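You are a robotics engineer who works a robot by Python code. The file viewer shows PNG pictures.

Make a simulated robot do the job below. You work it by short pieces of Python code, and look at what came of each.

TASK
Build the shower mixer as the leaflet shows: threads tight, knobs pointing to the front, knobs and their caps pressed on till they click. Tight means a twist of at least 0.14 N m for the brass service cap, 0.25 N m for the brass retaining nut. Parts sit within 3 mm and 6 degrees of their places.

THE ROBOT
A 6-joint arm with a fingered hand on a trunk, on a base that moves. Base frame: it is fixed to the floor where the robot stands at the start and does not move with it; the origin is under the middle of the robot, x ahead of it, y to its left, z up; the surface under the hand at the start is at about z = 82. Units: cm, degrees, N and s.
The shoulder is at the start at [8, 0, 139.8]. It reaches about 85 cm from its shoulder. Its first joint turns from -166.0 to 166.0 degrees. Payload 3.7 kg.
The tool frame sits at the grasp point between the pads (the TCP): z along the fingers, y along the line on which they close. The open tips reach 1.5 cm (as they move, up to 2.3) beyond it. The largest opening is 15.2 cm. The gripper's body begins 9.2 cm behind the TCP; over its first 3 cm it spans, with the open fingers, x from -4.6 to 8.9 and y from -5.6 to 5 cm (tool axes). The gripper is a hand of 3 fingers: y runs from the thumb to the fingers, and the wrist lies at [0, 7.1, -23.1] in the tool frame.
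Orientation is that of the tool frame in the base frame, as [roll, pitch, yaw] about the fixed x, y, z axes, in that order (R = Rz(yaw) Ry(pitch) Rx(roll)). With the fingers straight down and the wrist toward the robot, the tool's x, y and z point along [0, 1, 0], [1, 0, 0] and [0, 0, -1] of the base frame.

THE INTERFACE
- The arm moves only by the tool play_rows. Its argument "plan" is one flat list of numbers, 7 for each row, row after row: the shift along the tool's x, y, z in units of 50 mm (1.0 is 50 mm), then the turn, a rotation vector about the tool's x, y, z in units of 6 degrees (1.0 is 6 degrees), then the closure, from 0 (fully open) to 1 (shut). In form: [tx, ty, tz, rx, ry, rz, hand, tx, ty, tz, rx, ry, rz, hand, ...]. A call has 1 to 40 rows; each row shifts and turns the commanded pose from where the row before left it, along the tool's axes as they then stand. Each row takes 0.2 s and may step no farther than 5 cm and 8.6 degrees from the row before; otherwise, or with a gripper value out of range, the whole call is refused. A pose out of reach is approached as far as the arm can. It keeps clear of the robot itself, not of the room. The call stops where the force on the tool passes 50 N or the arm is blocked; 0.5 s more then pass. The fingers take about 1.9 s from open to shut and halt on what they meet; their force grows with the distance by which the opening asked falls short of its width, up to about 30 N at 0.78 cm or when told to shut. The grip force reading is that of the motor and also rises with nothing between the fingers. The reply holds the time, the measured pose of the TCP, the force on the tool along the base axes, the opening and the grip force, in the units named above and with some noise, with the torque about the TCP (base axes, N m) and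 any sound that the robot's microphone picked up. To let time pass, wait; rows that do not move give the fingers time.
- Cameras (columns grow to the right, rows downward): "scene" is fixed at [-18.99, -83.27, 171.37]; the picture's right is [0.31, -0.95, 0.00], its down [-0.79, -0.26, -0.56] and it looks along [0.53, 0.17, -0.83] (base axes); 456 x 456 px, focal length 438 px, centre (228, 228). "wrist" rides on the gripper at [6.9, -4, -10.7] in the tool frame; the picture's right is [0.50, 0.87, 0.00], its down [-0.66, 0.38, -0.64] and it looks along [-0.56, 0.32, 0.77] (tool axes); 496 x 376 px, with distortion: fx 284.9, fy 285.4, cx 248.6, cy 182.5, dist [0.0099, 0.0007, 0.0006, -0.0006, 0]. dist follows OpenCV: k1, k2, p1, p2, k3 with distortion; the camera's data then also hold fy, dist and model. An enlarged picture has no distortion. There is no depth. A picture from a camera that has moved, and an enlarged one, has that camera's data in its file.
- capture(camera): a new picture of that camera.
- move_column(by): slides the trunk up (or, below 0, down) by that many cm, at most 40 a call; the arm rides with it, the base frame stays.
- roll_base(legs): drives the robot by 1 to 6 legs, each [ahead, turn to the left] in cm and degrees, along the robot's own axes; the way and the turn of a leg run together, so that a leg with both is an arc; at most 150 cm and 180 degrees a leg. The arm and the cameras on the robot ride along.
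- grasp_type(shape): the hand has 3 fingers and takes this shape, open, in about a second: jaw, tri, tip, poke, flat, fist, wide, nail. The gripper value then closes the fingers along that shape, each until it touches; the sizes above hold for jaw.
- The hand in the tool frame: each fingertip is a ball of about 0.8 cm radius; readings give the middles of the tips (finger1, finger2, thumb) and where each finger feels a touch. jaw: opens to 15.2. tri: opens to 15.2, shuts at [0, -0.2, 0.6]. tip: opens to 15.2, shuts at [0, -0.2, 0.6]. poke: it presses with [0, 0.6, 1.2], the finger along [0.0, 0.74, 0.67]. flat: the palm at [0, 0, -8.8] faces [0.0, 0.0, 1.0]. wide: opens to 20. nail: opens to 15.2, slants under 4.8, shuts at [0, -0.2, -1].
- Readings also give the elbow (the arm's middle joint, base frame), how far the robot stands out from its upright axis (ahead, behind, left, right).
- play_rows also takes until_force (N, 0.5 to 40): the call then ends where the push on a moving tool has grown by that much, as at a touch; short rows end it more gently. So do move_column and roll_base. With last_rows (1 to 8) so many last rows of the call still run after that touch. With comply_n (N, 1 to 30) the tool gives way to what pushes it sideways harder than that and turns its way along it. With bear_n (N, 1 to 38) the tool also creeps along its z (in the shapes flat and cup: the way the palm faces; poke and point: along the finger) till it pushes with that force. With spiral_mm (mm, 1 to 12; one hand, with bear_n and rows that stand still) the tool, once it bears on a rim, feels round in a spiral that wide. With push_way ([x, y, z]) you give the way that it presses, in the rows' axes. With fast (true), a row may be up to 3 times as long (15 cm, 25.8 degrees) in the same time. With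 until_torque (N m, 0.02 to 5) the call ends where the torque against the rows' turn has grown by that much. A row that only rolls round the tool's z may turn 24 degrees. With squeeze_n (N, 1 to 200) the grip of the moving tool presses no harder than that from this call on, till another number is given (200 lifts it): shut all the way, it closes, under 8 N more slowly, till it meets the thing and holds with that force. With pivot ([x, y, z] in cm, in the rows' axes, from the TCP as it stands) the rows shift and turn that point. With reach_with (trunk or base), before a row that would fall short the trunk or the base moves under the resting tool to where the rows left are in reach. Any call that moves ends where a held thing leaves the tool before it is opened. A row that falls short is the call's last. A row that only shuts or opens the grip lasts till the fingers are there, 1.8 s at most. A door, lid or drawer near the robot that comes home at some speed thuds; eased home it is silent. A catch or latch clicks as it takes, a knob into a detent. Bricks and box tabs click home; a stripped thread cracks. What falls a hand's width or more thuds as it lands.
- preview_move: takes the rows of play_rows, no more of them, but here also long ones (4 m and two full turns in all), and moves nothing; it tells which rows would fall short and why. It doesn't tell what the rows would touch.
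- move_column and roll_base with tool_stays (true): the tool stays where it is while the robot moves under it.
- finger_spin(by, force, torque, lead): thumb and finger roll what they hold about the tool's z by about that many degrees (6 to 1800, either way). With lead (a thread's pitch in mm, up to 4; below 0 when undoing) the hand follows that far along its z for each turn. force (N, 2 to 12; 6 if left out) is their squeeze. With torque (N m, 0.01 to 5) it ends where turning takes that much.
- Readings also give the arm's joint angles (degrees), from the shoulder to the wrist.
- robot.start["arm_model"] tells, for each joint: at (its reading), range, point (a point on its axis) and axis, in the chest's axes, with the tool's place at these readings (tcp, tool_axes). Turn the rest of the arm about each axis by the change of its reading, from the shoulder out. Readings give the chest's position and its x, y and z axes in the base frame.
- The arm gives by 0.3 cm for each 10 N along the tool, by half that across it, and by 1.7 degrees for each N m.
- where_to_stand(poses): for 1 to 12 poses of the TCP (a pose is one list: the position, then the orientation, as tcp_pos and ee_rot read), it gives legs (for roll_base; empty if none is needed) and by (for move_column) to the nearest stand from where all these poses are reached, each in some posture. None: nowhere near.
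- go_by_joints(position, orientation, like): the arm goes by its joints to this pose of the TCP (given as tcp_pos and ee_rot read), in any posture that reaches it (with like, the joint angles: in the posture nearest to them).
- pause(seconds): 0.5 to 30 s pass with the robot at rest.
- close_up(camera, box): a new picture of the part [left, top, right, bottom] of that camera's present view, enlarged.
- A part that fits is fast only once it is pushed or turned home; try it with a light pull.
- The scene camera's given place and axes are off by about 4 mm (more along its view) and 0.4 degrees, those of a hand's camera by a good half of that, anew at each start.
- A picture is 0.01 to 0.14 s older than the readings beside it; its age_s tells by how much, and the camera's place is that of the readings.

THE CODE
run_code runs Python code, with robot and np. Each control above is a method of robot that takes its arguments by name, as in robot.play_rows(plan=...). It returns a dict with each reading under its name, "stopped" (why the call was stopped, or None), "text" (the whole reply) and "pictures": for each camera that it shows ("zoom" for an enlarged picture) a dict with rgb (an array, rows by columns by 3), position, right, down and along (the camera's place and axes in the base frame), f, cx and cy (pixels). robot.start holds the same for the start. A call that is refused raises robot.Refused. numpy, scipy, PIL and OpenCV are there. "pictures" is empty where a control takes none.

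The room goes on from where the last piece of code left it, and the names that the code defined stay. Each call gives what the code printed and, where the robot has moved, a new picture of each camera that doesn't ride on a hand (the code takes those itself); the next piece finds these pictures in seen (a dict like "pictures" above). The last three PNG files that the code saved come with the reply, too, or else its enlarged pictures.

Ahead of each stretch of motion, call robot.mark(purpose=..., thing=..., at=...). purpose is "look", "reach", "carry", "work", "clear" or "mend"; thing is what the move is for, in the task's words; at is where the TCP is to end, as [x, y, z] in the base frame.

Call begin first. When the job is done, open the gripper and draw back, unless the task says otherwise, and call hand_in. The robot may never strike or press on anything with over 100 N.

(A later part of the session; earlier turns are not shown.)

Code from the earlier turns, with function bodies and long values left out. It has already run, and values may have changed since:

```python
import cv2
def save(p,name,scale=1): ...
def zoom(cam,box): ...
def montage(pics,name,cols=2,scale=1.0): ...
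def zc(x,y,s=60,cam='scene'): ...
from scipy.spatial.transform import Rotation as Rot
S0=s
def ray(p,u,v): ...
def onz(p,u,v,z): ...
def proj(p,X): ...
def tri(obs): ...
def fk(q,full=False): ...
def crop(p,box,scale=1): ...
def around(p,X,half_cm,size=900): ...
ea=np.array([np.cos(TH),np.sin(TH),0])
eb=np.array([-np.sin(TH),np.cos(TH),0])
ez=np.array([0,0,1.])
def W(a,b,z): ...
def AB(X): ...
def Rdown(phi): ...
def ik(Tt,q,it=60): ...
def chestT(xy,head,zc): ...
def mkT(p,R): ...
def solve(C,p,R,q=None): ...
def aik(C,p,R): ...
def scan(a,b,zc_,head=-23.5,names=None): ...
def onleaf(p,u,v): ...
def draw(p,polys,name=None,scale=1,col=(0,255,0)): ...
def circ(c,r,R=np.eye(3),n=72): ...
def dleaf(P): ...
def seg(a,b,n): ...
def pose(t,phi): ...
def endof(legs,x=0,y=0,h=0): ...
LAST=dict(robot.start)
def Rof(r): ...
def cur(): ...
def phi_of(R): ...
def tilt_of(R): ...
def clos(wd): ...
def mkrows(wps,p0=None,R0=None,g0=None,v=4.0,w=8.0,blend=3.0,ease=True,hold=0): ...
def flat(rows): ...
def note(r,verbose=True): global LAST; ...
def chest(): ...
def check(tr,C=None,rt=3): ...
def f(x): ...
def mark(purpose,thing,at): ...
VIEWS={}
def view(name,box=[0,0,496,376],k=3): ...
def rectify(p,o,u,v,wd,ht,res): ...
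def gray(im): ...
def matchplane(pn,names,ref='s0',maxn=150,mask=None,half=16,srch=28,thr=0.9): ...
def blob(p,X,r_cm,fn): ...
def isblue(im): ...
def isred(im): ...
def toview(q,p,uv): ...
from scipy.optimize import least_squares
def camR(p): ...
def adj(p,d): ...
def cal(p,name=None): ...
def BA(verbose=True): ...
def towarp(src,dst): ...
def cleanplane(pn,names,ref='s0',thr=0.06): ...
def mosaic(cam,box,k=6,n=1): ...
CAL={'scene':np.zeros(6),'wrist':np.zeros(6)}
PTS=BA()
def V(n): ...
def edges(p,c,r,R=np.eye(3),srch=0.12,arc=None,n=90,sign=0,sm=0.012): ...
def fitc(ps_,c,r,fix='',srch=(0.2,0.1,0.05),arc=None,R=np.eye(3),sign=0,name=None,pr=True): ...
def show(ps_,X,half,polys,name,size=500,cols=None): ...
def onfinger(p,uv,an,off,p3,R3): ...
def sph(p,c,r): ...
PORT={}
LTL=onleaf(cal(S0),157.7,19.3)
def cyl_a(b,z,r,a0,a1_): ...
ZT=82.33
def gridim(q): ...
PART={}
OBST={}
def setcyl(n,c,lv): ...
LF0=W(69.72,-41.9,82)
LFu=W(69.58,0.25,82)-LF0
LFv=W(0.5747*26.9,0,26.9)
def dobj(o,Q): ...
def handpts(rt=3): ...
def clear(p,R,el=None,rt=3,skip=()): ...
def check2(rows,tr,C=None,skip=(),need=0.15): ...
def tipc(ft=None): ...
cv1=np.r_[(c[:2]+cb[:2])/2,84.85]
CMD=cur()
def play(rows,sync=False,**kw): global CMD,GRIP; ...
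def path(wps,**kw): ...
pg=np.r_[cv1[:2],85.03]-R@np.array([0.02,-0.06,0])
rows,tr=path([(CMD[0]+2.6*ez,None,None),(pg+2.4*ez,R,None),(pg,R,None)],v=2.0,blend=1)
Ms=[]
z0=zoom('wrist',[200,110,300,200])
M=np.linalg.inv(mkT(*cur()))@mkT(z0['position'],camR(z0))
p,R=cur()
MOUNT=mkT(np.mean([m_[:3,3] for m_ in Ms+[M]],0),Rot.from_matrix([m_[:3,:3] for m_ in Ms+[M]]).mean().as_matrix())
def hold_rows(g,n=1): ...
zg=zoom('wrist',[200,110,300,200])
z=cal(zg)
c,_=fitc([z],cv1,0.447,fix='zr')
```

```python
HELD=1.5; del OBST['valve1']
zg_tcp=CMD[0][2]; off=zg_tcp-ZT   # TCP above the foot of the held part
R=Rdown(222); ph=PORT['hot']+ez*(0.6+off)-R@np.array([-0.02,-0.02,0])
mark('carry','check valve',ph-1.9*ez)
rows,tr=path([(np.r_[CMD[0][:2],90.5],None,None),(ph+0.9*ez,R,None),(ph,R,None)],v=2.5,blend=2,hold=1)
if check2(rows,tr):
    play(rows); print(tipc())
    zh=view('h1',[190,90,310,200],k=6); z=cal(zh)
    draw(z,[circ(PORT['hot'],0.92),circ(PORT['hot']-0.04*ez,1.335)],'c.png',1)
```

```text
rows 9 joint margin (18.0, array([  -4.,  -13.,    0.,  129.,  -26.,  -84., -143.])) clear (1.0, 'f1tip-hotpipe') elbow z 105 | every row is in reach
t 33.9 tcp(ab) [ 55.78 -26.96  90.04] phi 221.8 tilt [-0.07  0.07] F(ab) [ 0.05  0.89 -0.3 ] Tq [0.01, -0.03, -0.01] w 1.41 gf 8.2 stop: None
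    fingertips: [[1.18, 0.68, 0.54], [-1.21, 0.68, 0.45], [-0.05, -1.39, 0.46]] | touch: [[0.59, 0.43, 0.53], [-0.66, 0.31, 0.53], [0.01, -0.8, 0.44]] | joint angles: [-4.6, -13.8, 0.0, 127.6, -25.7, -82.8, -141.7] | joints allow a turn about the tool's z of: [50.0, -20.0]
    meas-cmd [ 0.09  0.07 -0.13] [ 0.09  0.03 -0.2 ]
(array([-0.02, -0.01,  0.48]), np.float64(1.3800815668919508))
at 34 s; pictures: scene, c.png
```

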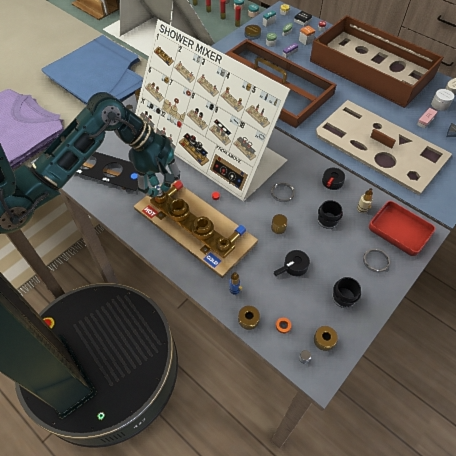

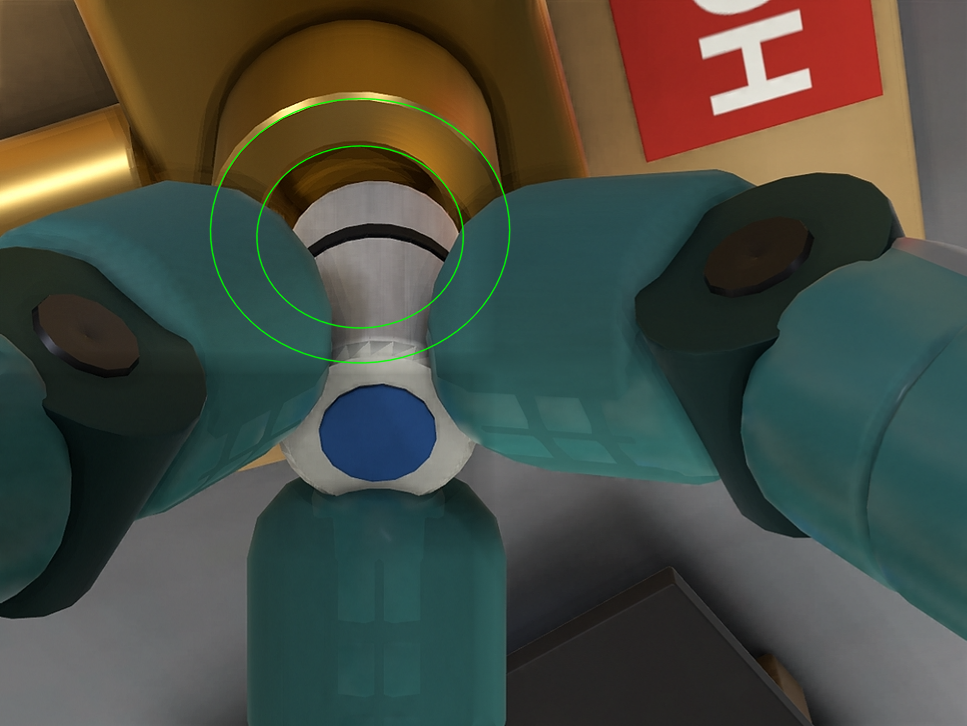

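```python
LPw=np.array([PTS[k] for k in PTS if isinstance(k,tuple)]); cen=LPw.mean(0); nrm=np.linalg.svd(LPw-cen)[2][2]
lu2=-eb-(-eb@nrm)*nrm; lu2/=np.linalg.norm(lu2); lv2=np.cross(nrm,lu2); lv2*=-np.sign(lv2[2]); lo2=W(*LTL); lo2=lo2-((lo2-cen)@nrm)*nrm
ZB=float(np.mean([PTS['hotL%d'%i][2] for i in (1,2,3,4)]))
REF={}
def mkref(name,o,u,v,wd,ht,res,boxes=None,maxn=400):
    g=gray(rectify(V('s0'),o,u,v,wd,ht,res)); mk=None
    if boxes is not None:
        mk=np.zeros(g.shape,np.uint8)
        for x0,y0,x1,y1 in boxes: mk[int(y0*res):int(y1*res),int(x0*res):int(x1*res)]=1
    pts=cv2.goodFeaturesToTrack(g,maxn,0.03,12,mask=mk,blockSize=7)[:,0].astype(int)
    REF[name]=dict(pl=(o,u,v,wd,ht,res),g=g,pts=pts); print(name,len(pts)); return g,pts
g1,pt1=mkref('leaf',lo2,lu2,lv2,42,30,25)
g2,pt2=mkref('board',W(56,-22,ZB),-eb,-ea,32,8,40,boxes=[(2.9,2.7,6.6,5.7),(24.6,2.7,28.2,5.7)],maxn=60)
im=cv2.cvtColor(g2.astype(np.uint8),cv2.COLOR_GRAY2RGB)
for x,y in pt2: cv2.circle(im,(int(x),int(y)),3,(255,0,0),1)
save(dict(rgb=im),'a.png')
def tealmask(p):
    im=p['rgb'].astype(int); m=((im[...,1]-im[...,0]>14)&(np.abs(im[...,1]-im[...,2])<28)).astype(np.uint8)
    return cv2.dilate(cv2.morphologyEx(m,cv2.MORPH_OPEN,np.ones((5,5))),np.ones((13,13)))
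def planepts(p,name,srch_cm=0.5,half=13,thr=0.88):
    o,u,v,wd,ht,res=REF[name]['pl']; g0=REF[name]['g']; s_=int(srch_cm*res)
    g=cv2.copyMakeBorder(gray(rectify(p,o,u,v,wd,ht,res)),s_,s_,s_,s_,cv2.BORDER_CONSTANT); X=[];U=[]
    for x,y in REF[name]['pts']:
        if min(x,y)<half or x>=g0.shape[1]-half or y>=g0.shape[0]-half: continue
        Xw=o+x/res*u+y/res*v
        if (Xw-p['position'])@p['along']<3: continue
        c=cv2.matchTemplate(g[y-half:y+half+1+2*s_,x-half:x+half+1+2*s_],g0[y-half:y+half+1,x-half:x+half+1],cv2.TM_CCOEFF_NORMED); j,i=np.unravel_index(c.argmax(),c.shape)
        if not(thr<c[j,i]<0.9999) or min(i,j)<1 or max(i,j)>=2*s_: continue
        dx=0.5*(c[j,i-1]-c[j,i+1])/(c[j,i-1]-2*c[j,i]+c[j,i+1]); dy=0.5*(c[j-1,i]-c[j+1,i])/(c[j-1,i]-2*c[j,i]+c[j+1,i])
        X.append(Xw); U.append(proj(p,o+(x+i-s_+dx)/res*u+(y+j-s_+dy)/res*v)[0])
    return np.array(X).reshape(-1,3),np.array(U).reshape(-1,2)
def localize(raw,refs=('leaf','board'),circles=(),pr=True):
    p0=cal(raw); d=np.zeros(6); tm=tealmask(raw)
    for it in range(3):
        p=adj(p0,d); M_=[planepts(p,n,(0.6,0.3,0.2)[it]) for n in refs]; E=[]
        if it>0 or not refs:
            for c,r,arc in circles:
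                t,uv,nr,k=edges(p,c,r,srch=(0.2,0.1,0.05)[it],arc=arc); ok=tm[uv[:,1].astype(int).clip(0,tm.shape[0]-1),uv[:,0].astype(int).clip(0,tm.shape[1]-1)]==0
                E.append((c+np.c_[r*np.cos(t),r*np.sin(t),0*t][ok],uv[ok],nr[ok],k))
        def res(x,split=False):
            q=adj(p0,x); out=[]
            for (X,U),n in zip(M_,refs):
                out.append(((proj(q,X)-U)*(((X-q['position'])@q['along'])/q['f'])[:,None]).ravel() if len(X) else np.zeros(0))
            for X,uv,nr,k in E: out.append(((proj(q,X)-uv)*nr).sum(1)/k if len(X) else np.zeros(0))
            if split: return out
            o=np.concatenate(out)/0.03; s_=(3,1,0.7)[it]
            return np.r_[np.sign(o)*s_*np.sqrt(np.log1p((o/s_)**2)),x/np.array([0.15,0.15,0.15,0.25,0.25,0.25])]
        sol=least_squares(res,d); d=sol.x
    if pr:
        with np.printoptions(precision=3): print('loc d',d,'sd',np.sqrt(np.diag(np.linalg.inv(sol.jac.T@sol.jac))),[(len(o),round(float(np.median(np.abs(o))),3)) for o in res(d,True) if len(o)])
    return d
def tcp_of(p):
    T=mkT(p['position'],camR(p))@np.linalg.inv(MOUNTC); return T[:3,3],T[:3,:3]
mc=adj(dict(position=MOUNT[:3,3],right=MOUNT[:3,0],down=MOUNT[:3,1],along=MOUNT[:3,2]),CAL['wrist']); MOUNTC=mkT(mc['position'],camR(mc))
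full=view('h1f',k=3)
NEAR=[(-75,75)]
d=localize(full,circles=[(PORT['hot']-0.04*ez,1.335,NEAR)])
z=adj(cal(zh),d); draw(adj(cal(full),d),[circ(PORT['hot'],0.92),circ(PORT['hot']-0.04*ez,1.335)],'b.png',0.7)
print('tcp by camera - cmd',AB(tcp_of(z)[0]-CMD[0]))
ztop=84.85+CMD[0][2]-zg_tcp; print('expected top',ztop)
c0=onz(z,378,432,ztop); c,_=fitc([z],c0,0.447,fix='r',name='dot free'); c,_=fitc([z],c0,0.447,fix='zr',name='dot')
cb,_=fitc([z],c-2.45*ez,0.78,fix='zr',arc=[(-45,45)],name='foot',srch=(0.12,0.06))
draw(z,[circ(PORT['hot'],0.92),circ(PORT['hot']-0.04*ez,1.335),circ(c,0.447),circ(cb,0.78)],'c.png',1)
```

```text
leaf 400
board 33
loc d [-0.006  0.038 -0.092 -0.116  0.085  0.013] sd [0.028 0.016 0.021 0.032 0.071 0.039] [(104, 0.005), (34, 0.009), (30, 0.016)]
tcp by camera - cmd [-0.03  0.06 -0.07]
expected top 89.98999999999998
dot free [ 55.558 -27.111  90.034] r 0.447 med 0.004 n 90
dot [ 55.568 -27.08   89.99 ] r 0.447 med 0.004 n 90
foot [ 55.554 -27.101  87.54 ] r 0.780 med 0.001 n 22
at 34 s; pictures: a.png, b.png, c.png
```

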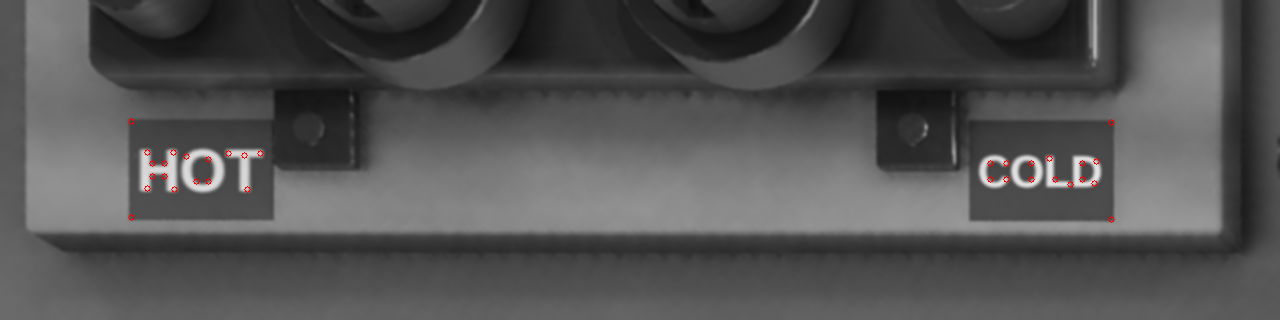

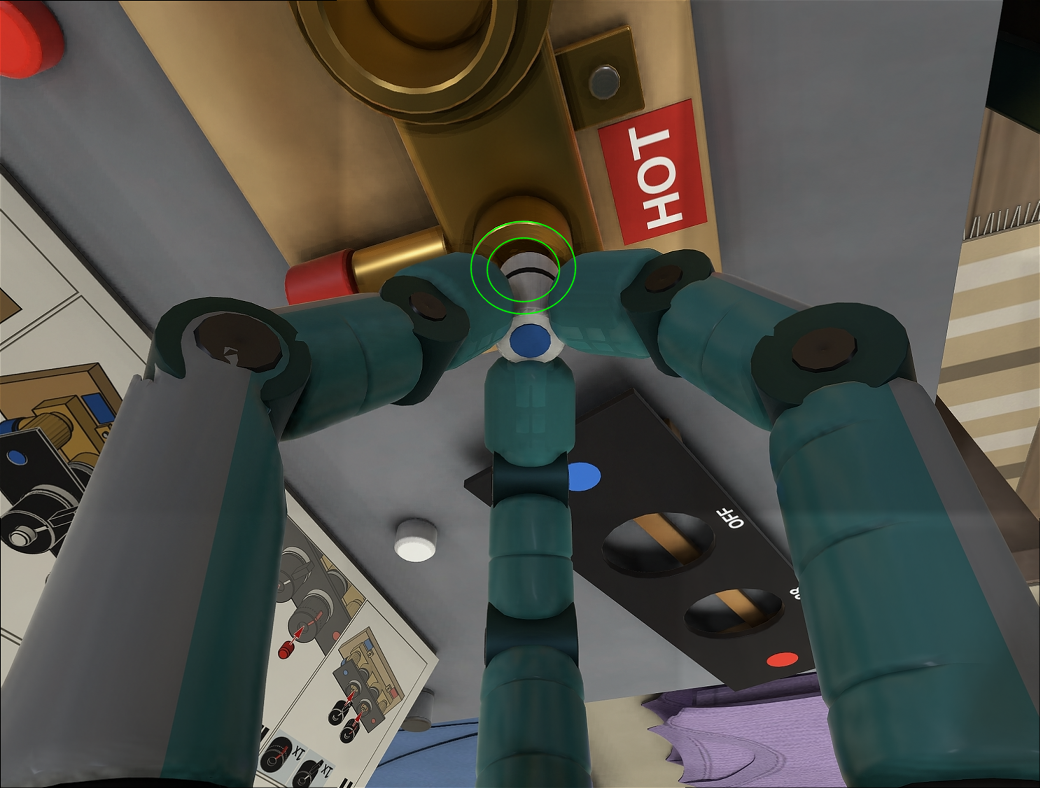

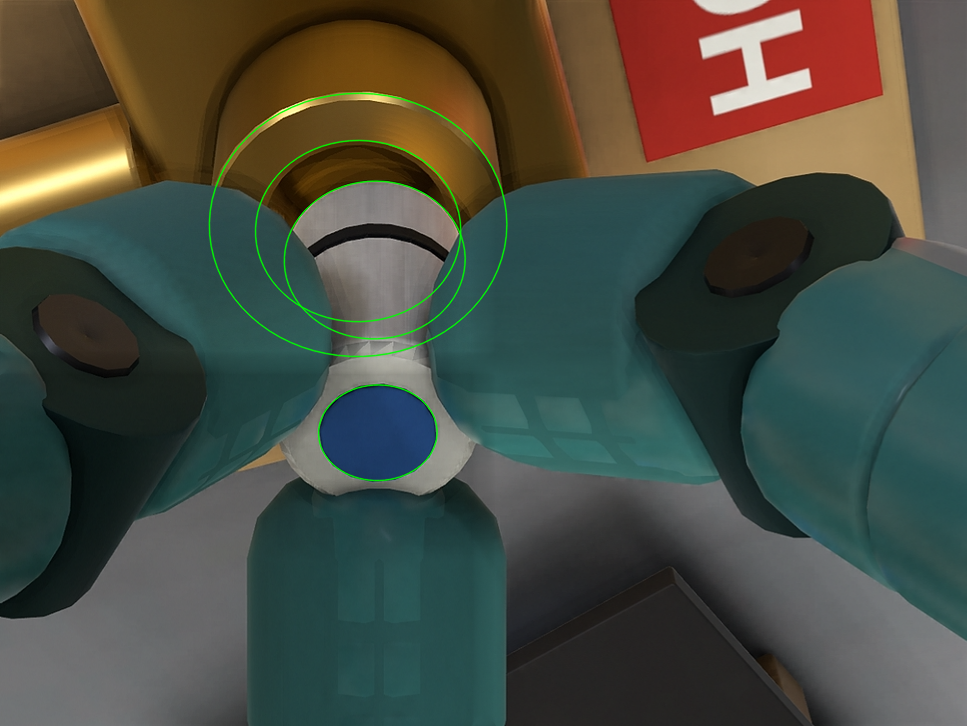

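```python
dl=PORT['hot']-(c+cb)/2; dl[2]=0; print(AB(dl))
p=CMD[0]+dl
rows,tr=path([(p-0.2*ez,None,None),(p-1.75*ez,None,None)],v=0.45,blend=0.05,ease=False)
print([AB(t[0]) for t in tr])
play(rows,until_force=4)
z=cal(zoom('wrist',[190,90,310,200])); save(z,'c.png',1.5)
```

```text
[0.16 0.05 0.  ]
[array([ 55.85, -26.99,  89.87]), array([ 55.85, -26.99,  89.51]), array([ 55.85, -26.99,  89.14]), array([ 55.85, -26.99,  88.78]), array([ 55.85, -26.99,  88.42])]
t 35.4 tcp(ab) [ 55.7  -26.98  88.45] phi 221.9 tilt [-0.14  0.01] F(ab) [ 0.3   0.57 -0.6 ] Tq [0.02, 0.02, -0.02] w 1.41 gf 7.9 stop: None
    fingertips: [[1.18, 0.68, 0.54], [-1.21, 0.68, 0.45], [-0.05, -1.39, 0.46]] | touch: [[0.64, 0.32, 0.55], [-0.72, 0.28, 0.51], [-0.01, -0.75, 0.4]] | joint angles: [-4.8, -14.2, 0.0, 124.2, -26.1, -79.5, -139.8] | joints allow a turn about the tool's z of: [50.0, -20.0]
    meas-cmd [-0.15  0.01  0.03] [ 0.06  0.13 -0.1 ]
at 35 s; pictures: scene, c.png
```

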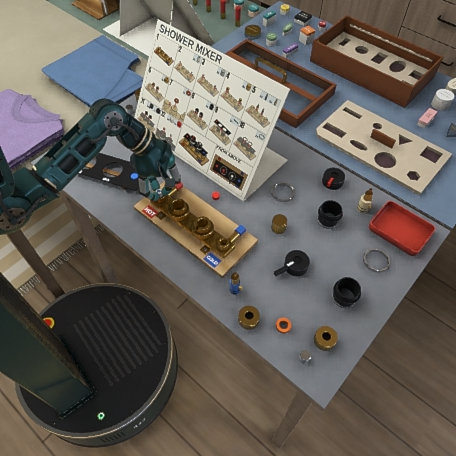

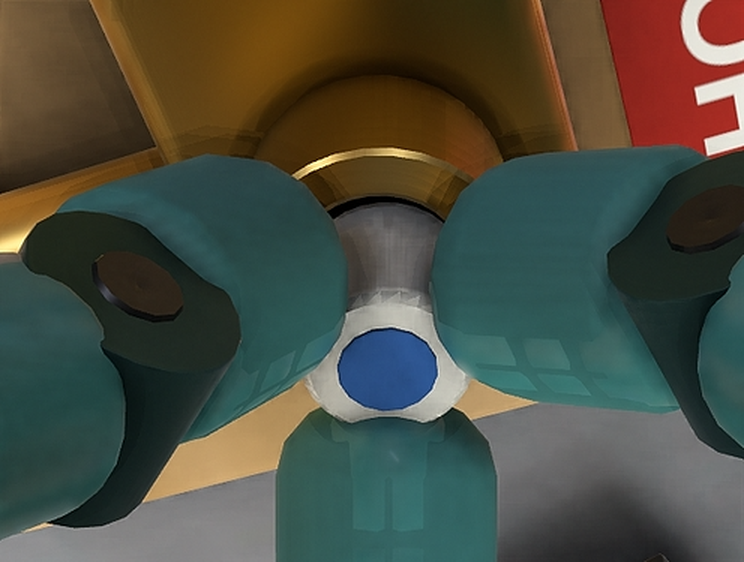

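```python
mark('clear','check valve',CMD[0]+3*ez)
play(hold_rows(clos(2.6))); HELD=None
zh=view('h2',[190,90,310,200],k=6); z=cal(zh)
d=blob(z,PORT['hot']+0.9*ez,1.5,isblue); o,dd=ray(z,*d); t=((PORT['hot']-o)[:2]@dd[:2])/(dd[:2]@dd[:2]); print('top by ray',AB(o+t*dd))
c,_=fitc([z],o+t*dd,0.447,fix='r',name='dot free')
draw(z,[circ(PORT['hot']-0.04*ez,1.335),circ(c,0.447)],'c.png',0.8)
```

```text
t 36.9 tcp(ab) [ 55.73 -26.98  88.45] phi 221.9 tilt [-0.14  0.01] F(ab) [-0.79 -0.45 -0.2 ] Tq [0.01, -0.01, 0.01] w 2.7 gf 0.2 stop: None
    mean force: [0.01, 0.02, 0.2] | fingertips: [[1.85, 1.02, 0.61], [-1.81, 1.17, 0.52], [0.01, -2.15, 0.65]] | joint angles: [-4.8, -14.2, 0.0, 124.2, -26.1, -79.5, -139.8] | joints allow a turn about the tool's z of: [50.0, -20.0]
    meas-cmd [-0.12  0.01  0.03] [ 0.06  0.13 -0.1 ]
top by ray [ 55.73 -27.04  88.01]
dot free [ 55.732 -27.038  88.01 ] r 0.447 med 0.003 n 90
at 37 s; pictures: scene, c.png
```

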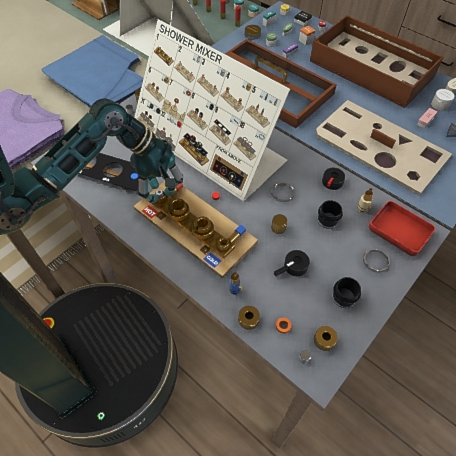

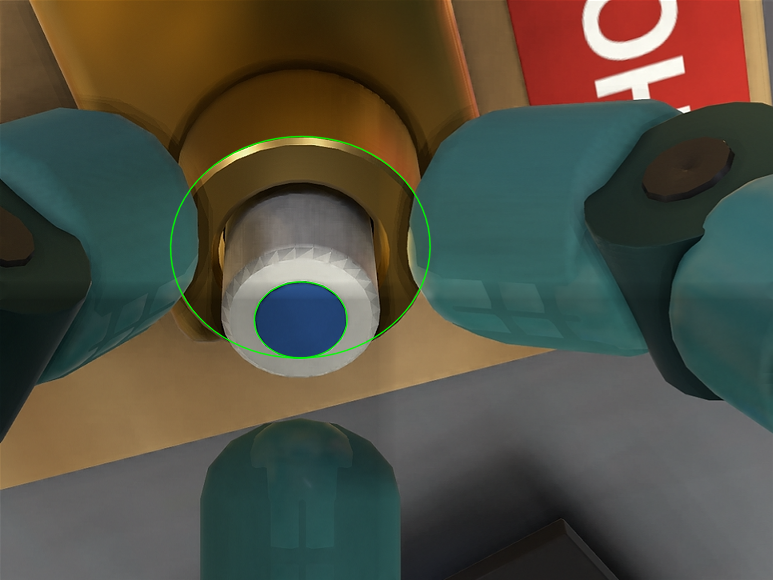

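```python
ims=[]
for n in ['s0','v0','v2','v3']:
    q=around(V(n),PORT['hot']-0.5*ez,1.8,450); q['rgb']=((q['rgb']/255.)**0.5*255).astype(np.uint8); ims.append(q['rgb'][:450,:450])
for n in ['s0','v0','v2','v3']:
    q=around(V(n),PORT['hot']-0.5*ez,1.8,450); q['rgb']=((q['rgb']/255.)**0.5*255).astype(np.uint8)
    q['rgb']=draw(q,[circ(np.r_[PORT['hot'][:2],85.55],0.835)]); ims.append(draw(q,[circ(np.r_[PORT['hot'][:2],85.2],0.835)],col=(255,0,0))[:450,:450])
montage(ims,'a.png',4)
save(dict(rgb=rectify(V('v0'),lo2+16*lu2+4*lv2,lu2,lv2,18,9,80)),'b.png')
```

```text
at 37 s; pictures: a.png, b.png
```

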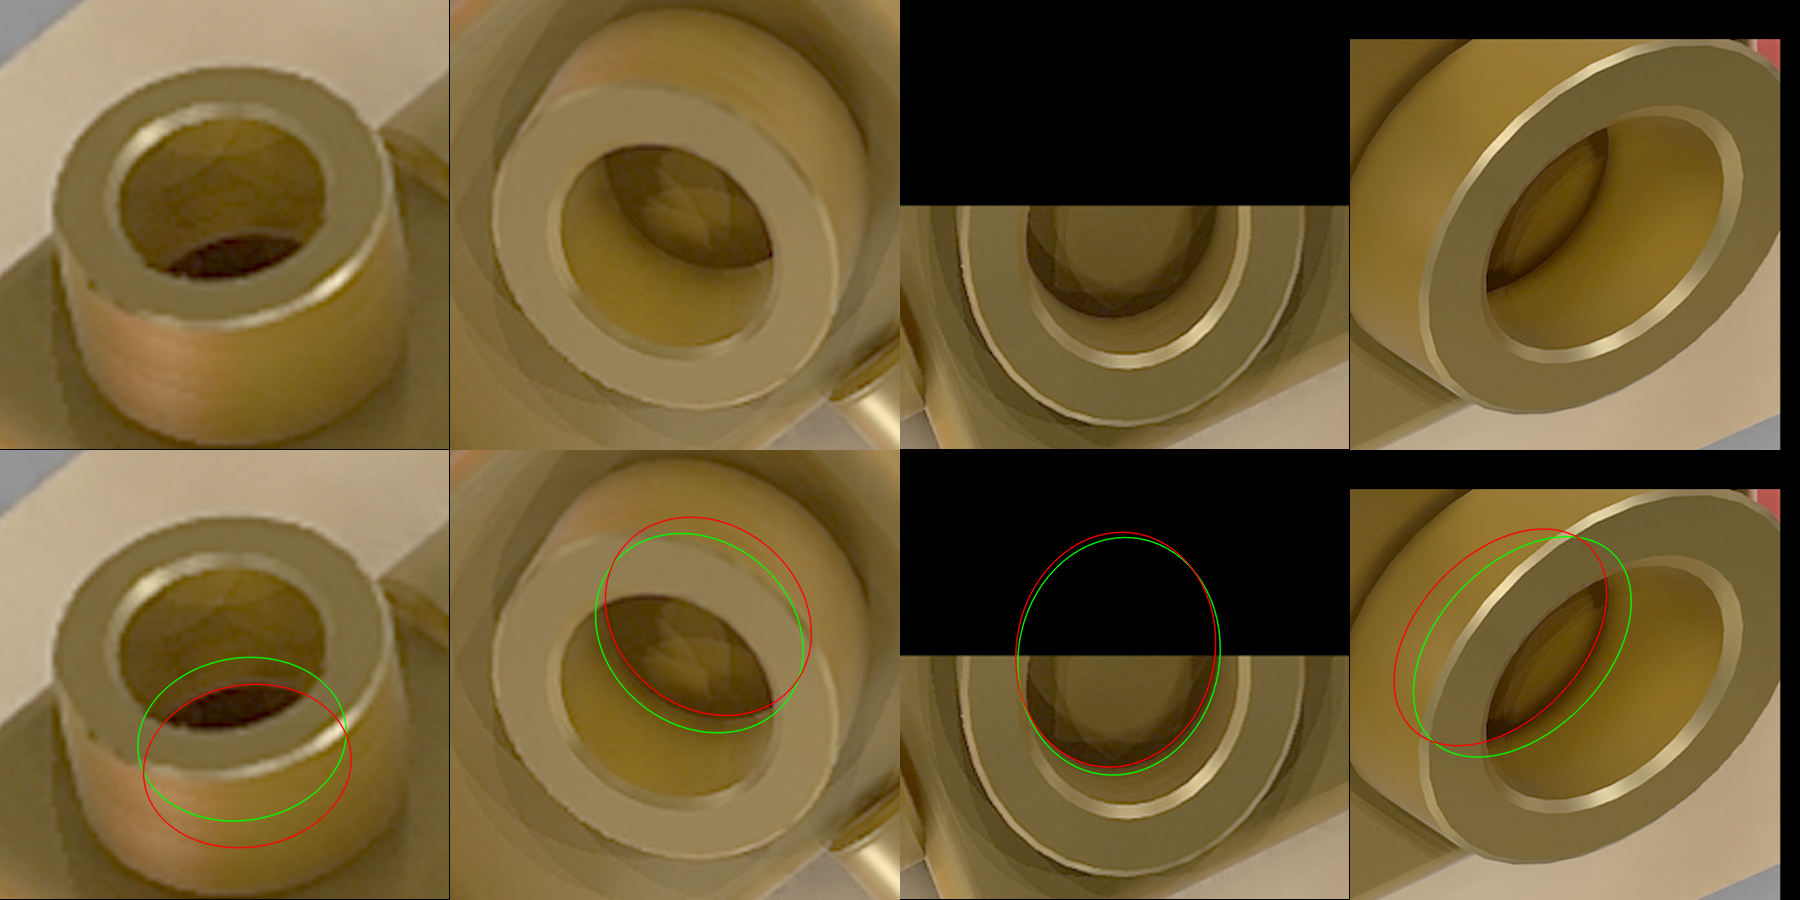

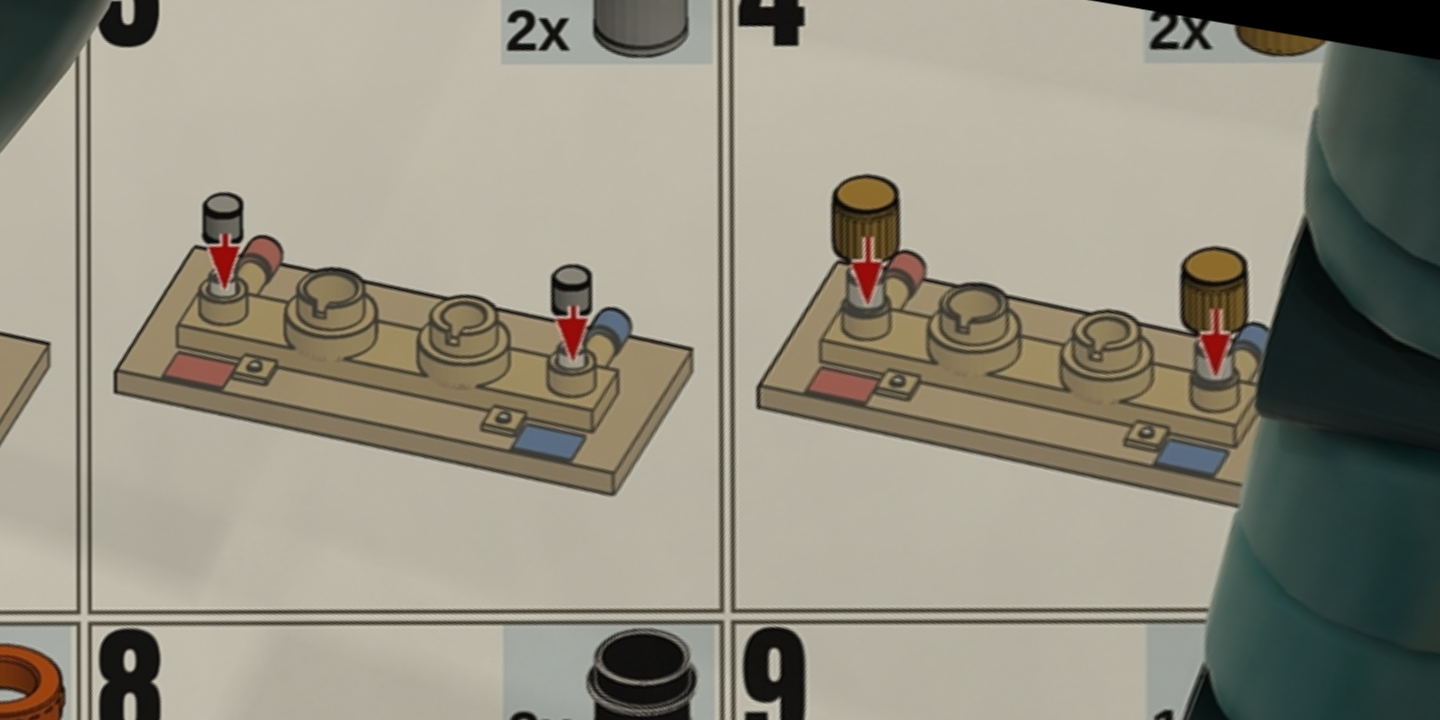

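```python
full=view('h2f',k=3)
d=localize(full,circles=[(PORT['hot']-0.04*ez,1.335,NEAR)])
z=adj(cal(zh),d); print('tcp by camera - cmd',AB(tcp_of(z)[0]-CMD[0]))
c,_=fitc([z],c,0.447,fix='r',name='dot free')
o,dd=ray(z,*proj(z,c)[0]); t=((PORT['hot']-o)[:2]@dd[:2])/(dd[:2]@dd[:2]); print('top by ray',AB(o+t*dd))
zs=cal(zc(160,190,30)); draw(zs,[circ(c,0.447),circ(c-0.1*ez,0.78),circ(PORT['hot']-0.04*ez,1.335)],'a.png',1.5)
# table height from the leaflet foot and the board's lower edge
show([V('s0'),V('v0'),V('v2'),V('v3')],W(63.2,-22.55,83),2,[np.array([W(63.2,-22.55,z_) for z_ in (82.2,83.7)]),np.array([W(50,-22.55,82.2),W(63.2,-22.55,82.2),W(63.2,-30,82.2)])],'b.png',450,4)
```

```text
loc d [-0.028 -0.052  0.067 -0.074  0.06  -0.014] sd [0.036 0.022 0.033 0.054 0.098 0.057] [(76, 0.005), (20, 0.012), (22, 0.016)]
tcp by camera - cmd [-0.01  0.08  0.03]
dot free [ 55.75  -27.027  87.938] r 0.447 med 0.003 n 90
top by ray [ 55.74 -27.05  87.97]
at 37 s; pictures: a.png, b.png
```

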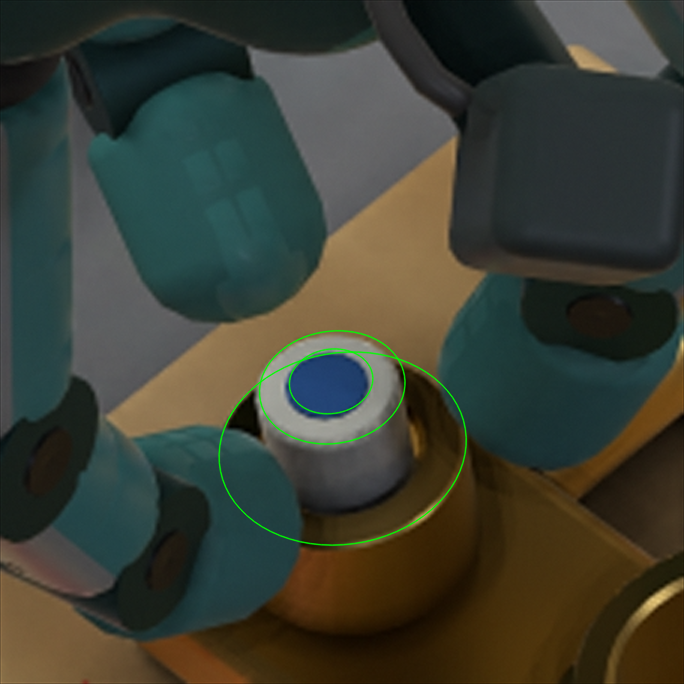

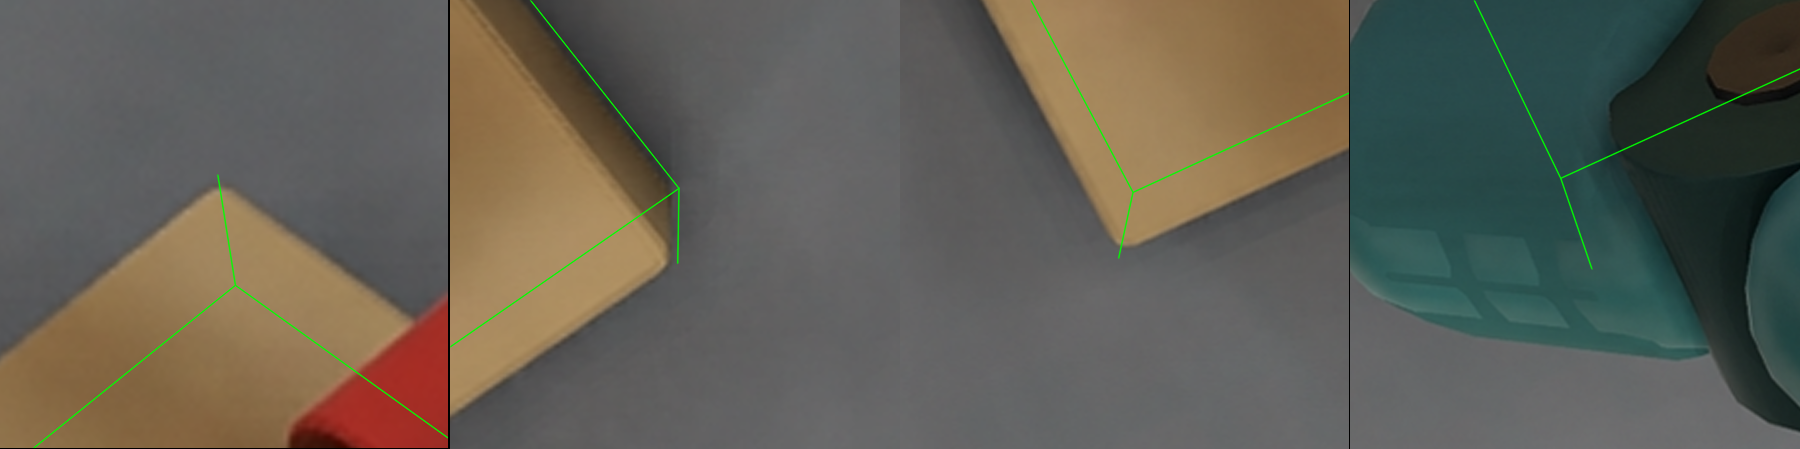

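```python
ZT0=82.2
setcyl('hotvalve',PORT['hot'],[(1.05,0.8)])
def blocked_leaf(o,X):
    n=np.cross(LFu,LFv); d=X-o; t=((LF0-o)@n)/(d@n); H=o+t[:,None]*d-LF0
    s_=H@LFu/(LFu@LFu); t_=H@LFv/(LFv@LFv); return (t>0)&(t<1)&(s_>0)&(s_<1)&(t_>0)&(t_<1)
gp=np.array([W(a,b,84) for a in np.arange(70,97,1.5) for b in np.arange(-45,9,1.5) if not(a<90.5 and -43.5<b<1.8)])
hid=gp[blocked_leaf(np.array(S0['position']),gp)]; print(len(hid),np.array([AB(h) for h in hid]).min(0),np.array([AB(h) for h in hid]).max(0))
def visible(p,R,X,rt=2.1):
    T=mkT(p,R)@MOUNTC; cam=dict(position=T[:3,3],right=T[:3,0],down=T[:3,1],along=T[:3,2],f=285,cx=248.6,cy=182.5)
    uv=proj(cam,X); ok=(uv[:,0]>5)&(uv[:,0]<490)&(uv[:,1]>5)&(uv[:,1]<370)&((X-T[:3,3])@T[:3,2]>0)&~blocked_leaf(T[:3,3],X)
    P,Rr,Nm=handpts(rt); k=[i for i,n in enumerate(Nm) if n not in('cam','wrist','palm')]; Pw=p+P[k]@R.T-T[:3,3]
    d=X-T[:3,3]; d/=np.linalg.norm(d,axis=1)[:,None]; t=d@Pw.T; dist=np.sqrt(((Pw**2).sum(1)[None]-t**2).clip(0))
    return ok&~((dist<Rr[k][None]*1.1)&(t>0)).any(1)
best=[]
strip=np.array([AB(h)[1]>1 for h in hid])
for a in (62,66,70,74):
  for b in (6,10,14):
    for z_ in (92,96,100,104):
      for phi in range(165,241,15):
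        p=W(a,b,z_); R=Rdown(phi); q,m,el=aik(chest(),p,R)
        if q is None or m<4 or q[3]<35: continue
        cl=clear(p,R,el,2.1)
        if cl[0]<2: continue
        vis=visible(p,R,hid); best.append((vis[strip].mean(),vis[~strip].sum(),a,b,z_,phi,round(m)))
best.sort(key=lambda x:-(x[0]*40+x[1])); print(strip.sum()); 
for b_ in best[:15]: print(np.array(b_))
```

```text
145 [ 74.5 -33.   84. ] [95.5  7.5 84. ]
55
[  0.91   3.    74.    10.   100.   210.     5.  ]
[  0.91   0.    74.     6.   104.   225.     5.  ]
[  0.87   0.    70.     6.   100.   225.     5.  ]
[  0.85   0.    74.     6.   100.   225.    10.  ]
[  0.84   0.    74.     6.   104.   240.    12.  ]
[  0.8   0.   70.    6.  104.  240.    6. ]
[  0.78   0.    74.     6.   100.   240.    17.  ]
[  0.75   0.    74.    10.    96.   210.    11.  ]
[  0.73   0.    74.    10.   104.   225.     7.  ]
[  0.71   0.    74.    10.   100.   225.    12.  ]
[  0.67   0.    70.     6.   100.   240.    12.  ]
[  0.65   0.    70.     6.    96.   225.    10.  ]
[  0.64   0.    74.    10.    96.   225.    17.  ]
[  0.62   0.    74.    14.   100.   210.    10.  ]
[  0.58   0.    70.    10.    96.   210.     4.  ]
at 37 s; pictures: none, as the robot has not moved
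```

```python
pl=W(74,9.3,98); 
mark('reach','second check valve',W(85,6,85))
rows,tr=path([(CMD[0]+4*ez,None,None),(W(66,4,96),Rdown(220),None),(pl,Rdown(212),None)],v=4.5,blend=5)
if check2(rows,tr,skip=('hotvalve','hot')):
    play(rows)
    m=view('l1',k=4); save(m,'a.png',0.6)
```

```text
rows 12 joint margin (2.7, array([ -50.,   19.,    0.,  101.,  -44., -112., -111.])) clear (2.36, 'thtip-L') elbow z 105 | every row is in reach
t 39.7 tcp(ab) [74.1   9.27 98.06] phi 211.9 tilt [-0.12 -0.19] F(ab) [ 0.29 -0.42 -0.6 ] Tq [-0.03, 0.0, -0.05] w 2.77 gf 0.0 stop: None
    fingertips: [[1.77, 1.0, 0.61], [-1.81, 1.17, 0.52], [0.01, -2.15, 0.65]] | joint angles: [-51.6, 45.7, 0.0, 58.0, -41.5, -106.5, -92.2] | joints allow a turn about the tool's z of: [40.0, -80.0]
    meas-cmd [ 0.1  -0.03  0.06] [-0.13  0.18 -0.1 ]
at 40 s; pictures: scene, a.png
```

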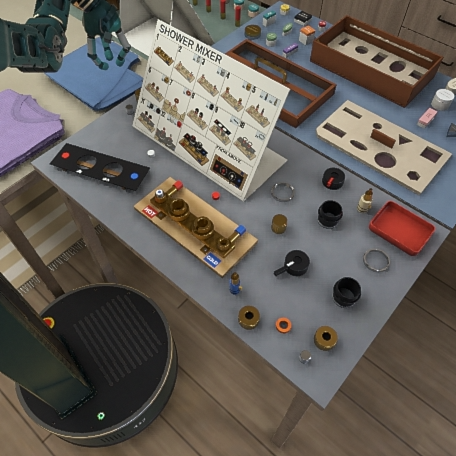

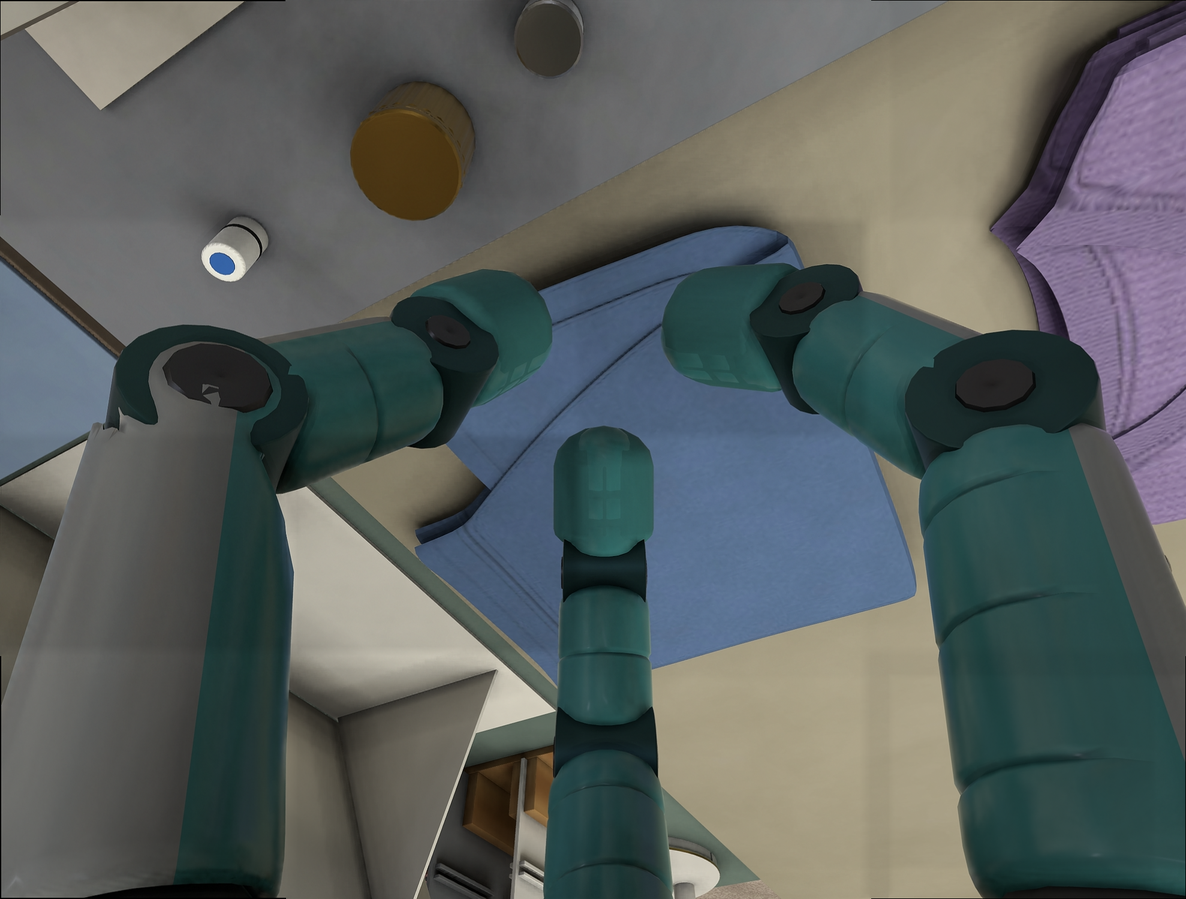

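```python
l1=cal(VIEWS['l1'])
cv2_,_=fitc([l1],onz(l1,222/0.6,263/0.6,84.85),0.447,fix='zr',name='valve2')
cc2,rc=fitc([l1],onz(l1,405/0.6,163/0.6,85.7),1.75,fix='z',name='cap2 top')
cf1,rf=fitc([l1],onz(l1,548/0.6,42/0.6,84.3),1.05,fix='z',name='filt1 top')
sN=cal(zc(133,102,40))
cf,rf=fitc([l1,sN],cf1,1.05,name='filt1 stereo'); cc,rc=fitc([l1,sN],cc2,rc,name='cap2 stereo')
print('foot corner',AB(onz(l1,101/0.6,109/0.6,82.4)),AB(onz(l1,244/0.6,2/0.6,82.4)))
show([l1,sN],cc,9,[circ(cv2_,0.447),circ(cc,rc),circ(cf,rf)],'a.png',700)
print(AB(chest()[:3,3]),AB(chest()[:3,3]+8*chest()[:3,0]))
```

```text
valve2 [88.256  6.242 84.85 ] r 0.447 med 0.005 n 90
cap2 top [79.667  6.471 85.7  ] r 1.788 med 0.004 n 83
filt1 top [73.871  5.619 84.3  ] r 1.057 med 0.011 n 70
filt1 stereo [73.923  5.57  84.317] r 1.078 med 0.007 n 138
cap2 stereo [79.68   6.456 85.816] r 1.730 med 0.011 n 126
foot corner [89.29  0.35 82.4 ] [82.35  0.35 82.4 ]
[ 22.52 -18.08 139.72] [ 30.38 -19.54 139.72]
at 40 s; pictures: a.png
```

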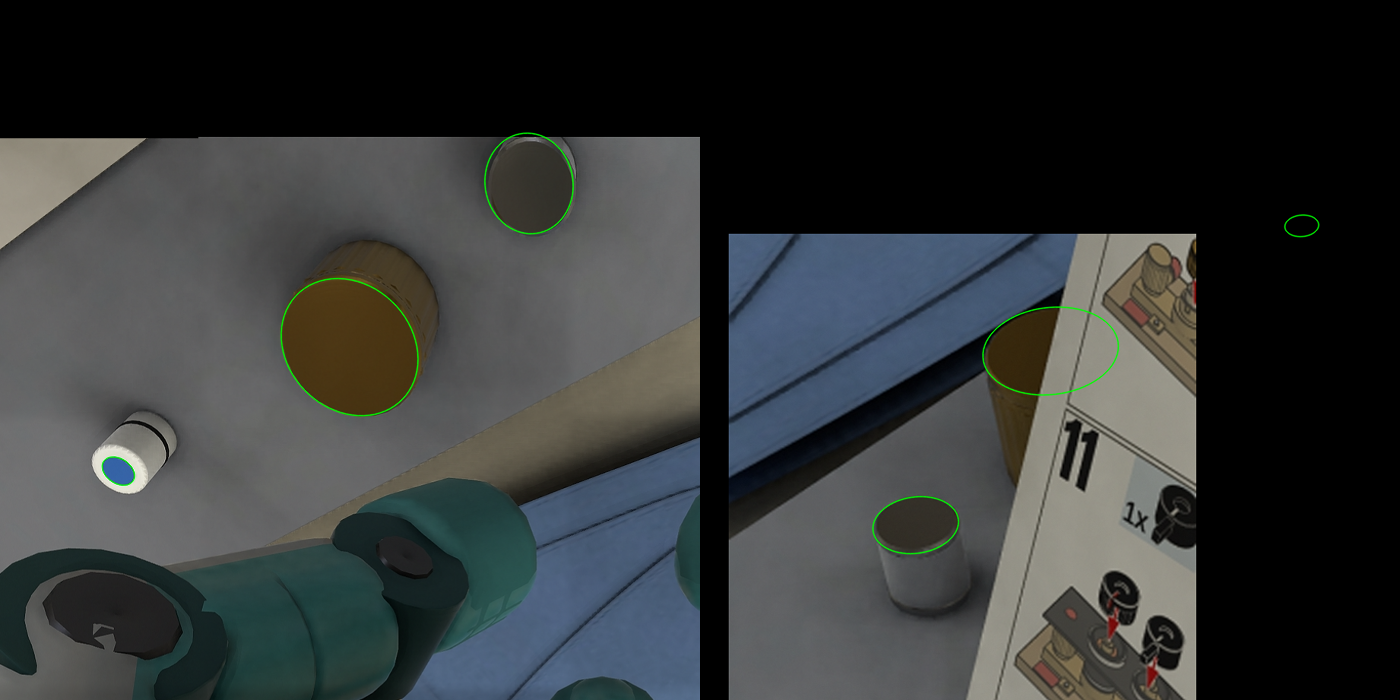

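```python
PART['cap2']=dict(c=np.r_[cc[:2],ZT0],r=1.8,lv=[(3.62,1.8)]); setcyl('cap2',PART['cap2']['c'],PART['cap2']['lv'])
PART['filt1']['c']=np.r_[cf[:2],ZT0]; setcyl('filt1',PART['filt1']['c'],[(2.15,1.1)])
setcyl('valve2',np.r_[cv2_[:2],ZT0],[(2.65,0.8)]); OBST['foot']=[('box',(70,89.3),(-42,0.35),82.6)]
OBST['shirt']=[('box',(65,110),(12.5,45),85.0)]
def Cz(z_): C=chest(); C[2,3]=z_; return C
def scanp(name,p,zs,phis,rt,skip):
    for z_ in zs:
        s_=''
        for phi in phis:
            q,m,el=aik(Cz(z_),p,Rdown(phi))
            s_+=' | %d: '%phi+('far %.1f'%m if q is None else 'm%.0f q4=%.0f ez%.0f %s'%(m,q[3],el[2],'%.1f %s'%clear(p,Rdown(phi),el,rt,skip)))
        print(name,z_,s_)
scanp('v2',np.r_[cv2_[:2],85.0],(128,124,120,116),(235,245,255,265,275),2.1,('valve2',))
scanp('filt2',np.r_[PART['filt2']['c'][:2],84.5],(136,132,128,124),(150,165,180),2.4,('filt2',))
scanp('filt1',np.r_[cf[:2],84.5],(140,134,128),(200,215,225,235,245),2.4,('filt1',))
scanp('cap2',np.r_[cc[:2],85.5],(136,132,128,124),(180,190,200,210,270),3.1,('cap2','filt1','valve2'))
scanp('cold',PORT['cold']+3*ez,(140,136,132,128),(165,180,195),2.4,('cold',))
scanp('hot',PORT['hot']+4*ez,(140,136,132),(200,215,230),2.4,('hot','hotvalve'))
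```

```text
v2 128  | 235: far -2.5 | 245: far -1.5 | 255: far -0.6 | 265: m17 q4=19 ez115 1.3 f1tip-table | 275: m20 q4=30 ez113 1.3 f1tip-table
v2 124  | 235: far -1.4 | 245: far -0.4 | 255: m27 q4=29 ez111 1.3 f1tip-table | 265: m29 q4=37 ez109 1.3 f1tip-table | 275: m16 q4=42 ez108 1.3 f1tip-table
v2 120  | 235: far -0.5 | 245: m27 q4=29 ez109 1.3 f1tip-table | 255: m37 q4=39 ez107 1.3 f1tip-table | 265: m26 q4=45 ez105 1.3 f1tip-table | 275: m14 q4=49 ez104 1.3 f1tip-table
v2 116  | 235: m20 q4=22 ez109 1.3 f1tip-table | 245: m35 q4=37 ez106 1.3 f1tip-table | 255: m34 q4=44 ez104 1.3 f1tip-table | 265: m23 q4=49 ez102 1.3 f1tip-table | 275: m13 q4=53 ez102 1.3 f1tip-table
filt2 136  | 150: far -1.8 | 165: far -0.7 | 180: m15 q4=17 ez119 0.6 f2tip-nut2
filt2 132  | 150: far -0.1 | 165: m33 q4=35 ez113 -0.2 f2tip-nut2 | 180: m16 q4=42 ez111 0.6 f2tip-nut2
filt2 128  | 150: m36 q4=38 ez110 -0.7 f2tip-nut2 | 165: m32 q4=47 ez108 -0.2 f2tip-nut2 | 180: m13 q4=52 ez107 0.6 f2tip-nut2
filt2 124  | 150: m39 q4=48 ez106 -0.7 f2tip-nut2 | 165: m28 q4=55 ez105 -0.2 f2tip-nut2 | 180: m11 q4=59 ez104 0.6 f2tip-nut2
filt1 140  | 200: far -0.5 | 215: m33 q4=35 ez117 0.8 th-leaflet | 225: m36 q4=43 ez115 0.8 f1tip-table | 235: m40 q4=50 ez114 0.8 f1tip-table | 245: m45 q4=56 ez113 0.6 cam-leaflet
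filt1 134  | 200: m14 q4=46 ez111 -0.2 th-leaflet | 215: m20 q4=56 ez109 0.8 th-leaflet | 225: m25 q4=61 ez108 0.8 f1tip-table | 235: m29 q4=66 ez107 0.8 f1tip-table | 245: m34 q4=70 ez106 0.6 cam-leaflet
filt1 128  | 200: m4 q4=60 ez105 -0.2 th-leaflet | 215: m11 q4=68 ez104 0.8 th-leaflet | 225: m15 q4=72 ez103 0.8 f1tip-table | 235: m20 q4=77 ez102 0.8 f1tip-table | 245: m24 q4=80 ez101 0.6 cam-leaflet
cap2 136  | 180: far -4.7 | 190: far -3.7 | 200: far -2.7 | 210: far -1.6 | 270: m30 q4=56 ez111 1.4 f1-leaflet
cap2 132  | 180: far -3.1 | 190: far -2.1 | 200: far -1.0 | 210: m18 q4=20 ez117 0.7 cam-leaflet | 270: m26 q4=65 ez107 1.4 f1-leaflet
cap2 128  | 180: far -1.7 | 190: far -0.7 | 200: m19 q4=26 ez114 1.6 palm-leaflet | 210: m19 q4=39 ez111 0.7 cam-leaflet | 270: m23 q4=71 ez103 1.4 f1-leaflet
cap2 124  | 180: far -0.6 | 190: m9 q4=27 ez112 1.6 palm-leaflet | 200: m10 q4=40 ez109 1.6 palm-leaflet | 210: m13 q4=48 ez107 0.7 cam-leaflet | 270: m20 q4=77 ez100 1.4 f1-leaflet
cold 140  | 165: m23 q4=101 ez107 2.2 f1tip-R | 180: m31 q4=105 ez107 3.0 f2tip-R | 195: m22 q4=107 ez106 2.2 f2tip-R
cold 136  | 165: m16 q4=108 ez103 2.2 f1tip-R | 180: m24 q4=111 ez103 3.0 f2tip-R | 195: m19 q4=114 ez103 2.2 f2tip-R
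cold 132  | 165: m10 q4=113 ez100 2.2 f1tip-R | 180: m16 q4=117 ez99 3.0 f2tip-R | 195: m17 q4=119 ez99 2.2 f2tip-R
cold 128  | 165: m3 q4=118 ez97 2.2 f1tip-R | 180: m9 q4=121 ez96 3.0 f2tip-R | 195: m13 q4=124 ez96 2.2 f2tip-R
hot 140  | 200: m18 q4=125 ez106 2.2 thtip-L | 215: m19 q4=128 ez106 2.5 thtip-L | 230: m18 q4=129 ez106 3.0 thtip-L
hot 136  | 200: m11 q4=132 ez102 2.2 thtip-L | 215: m13 q4=134 ez102 2.5 thtip-L | 230: m11 q4=136 ez102 3.0 thtip-L
hot 132  | 200: m3 q4=138 ez98 2.2 thtip-L | 215: m6 q4=141 ez98 2.5 thtip-L | 230: m4 q4=143 ez98 3.0 thtip-L
at 40 s; pictures: none, as the robot has not moved
```

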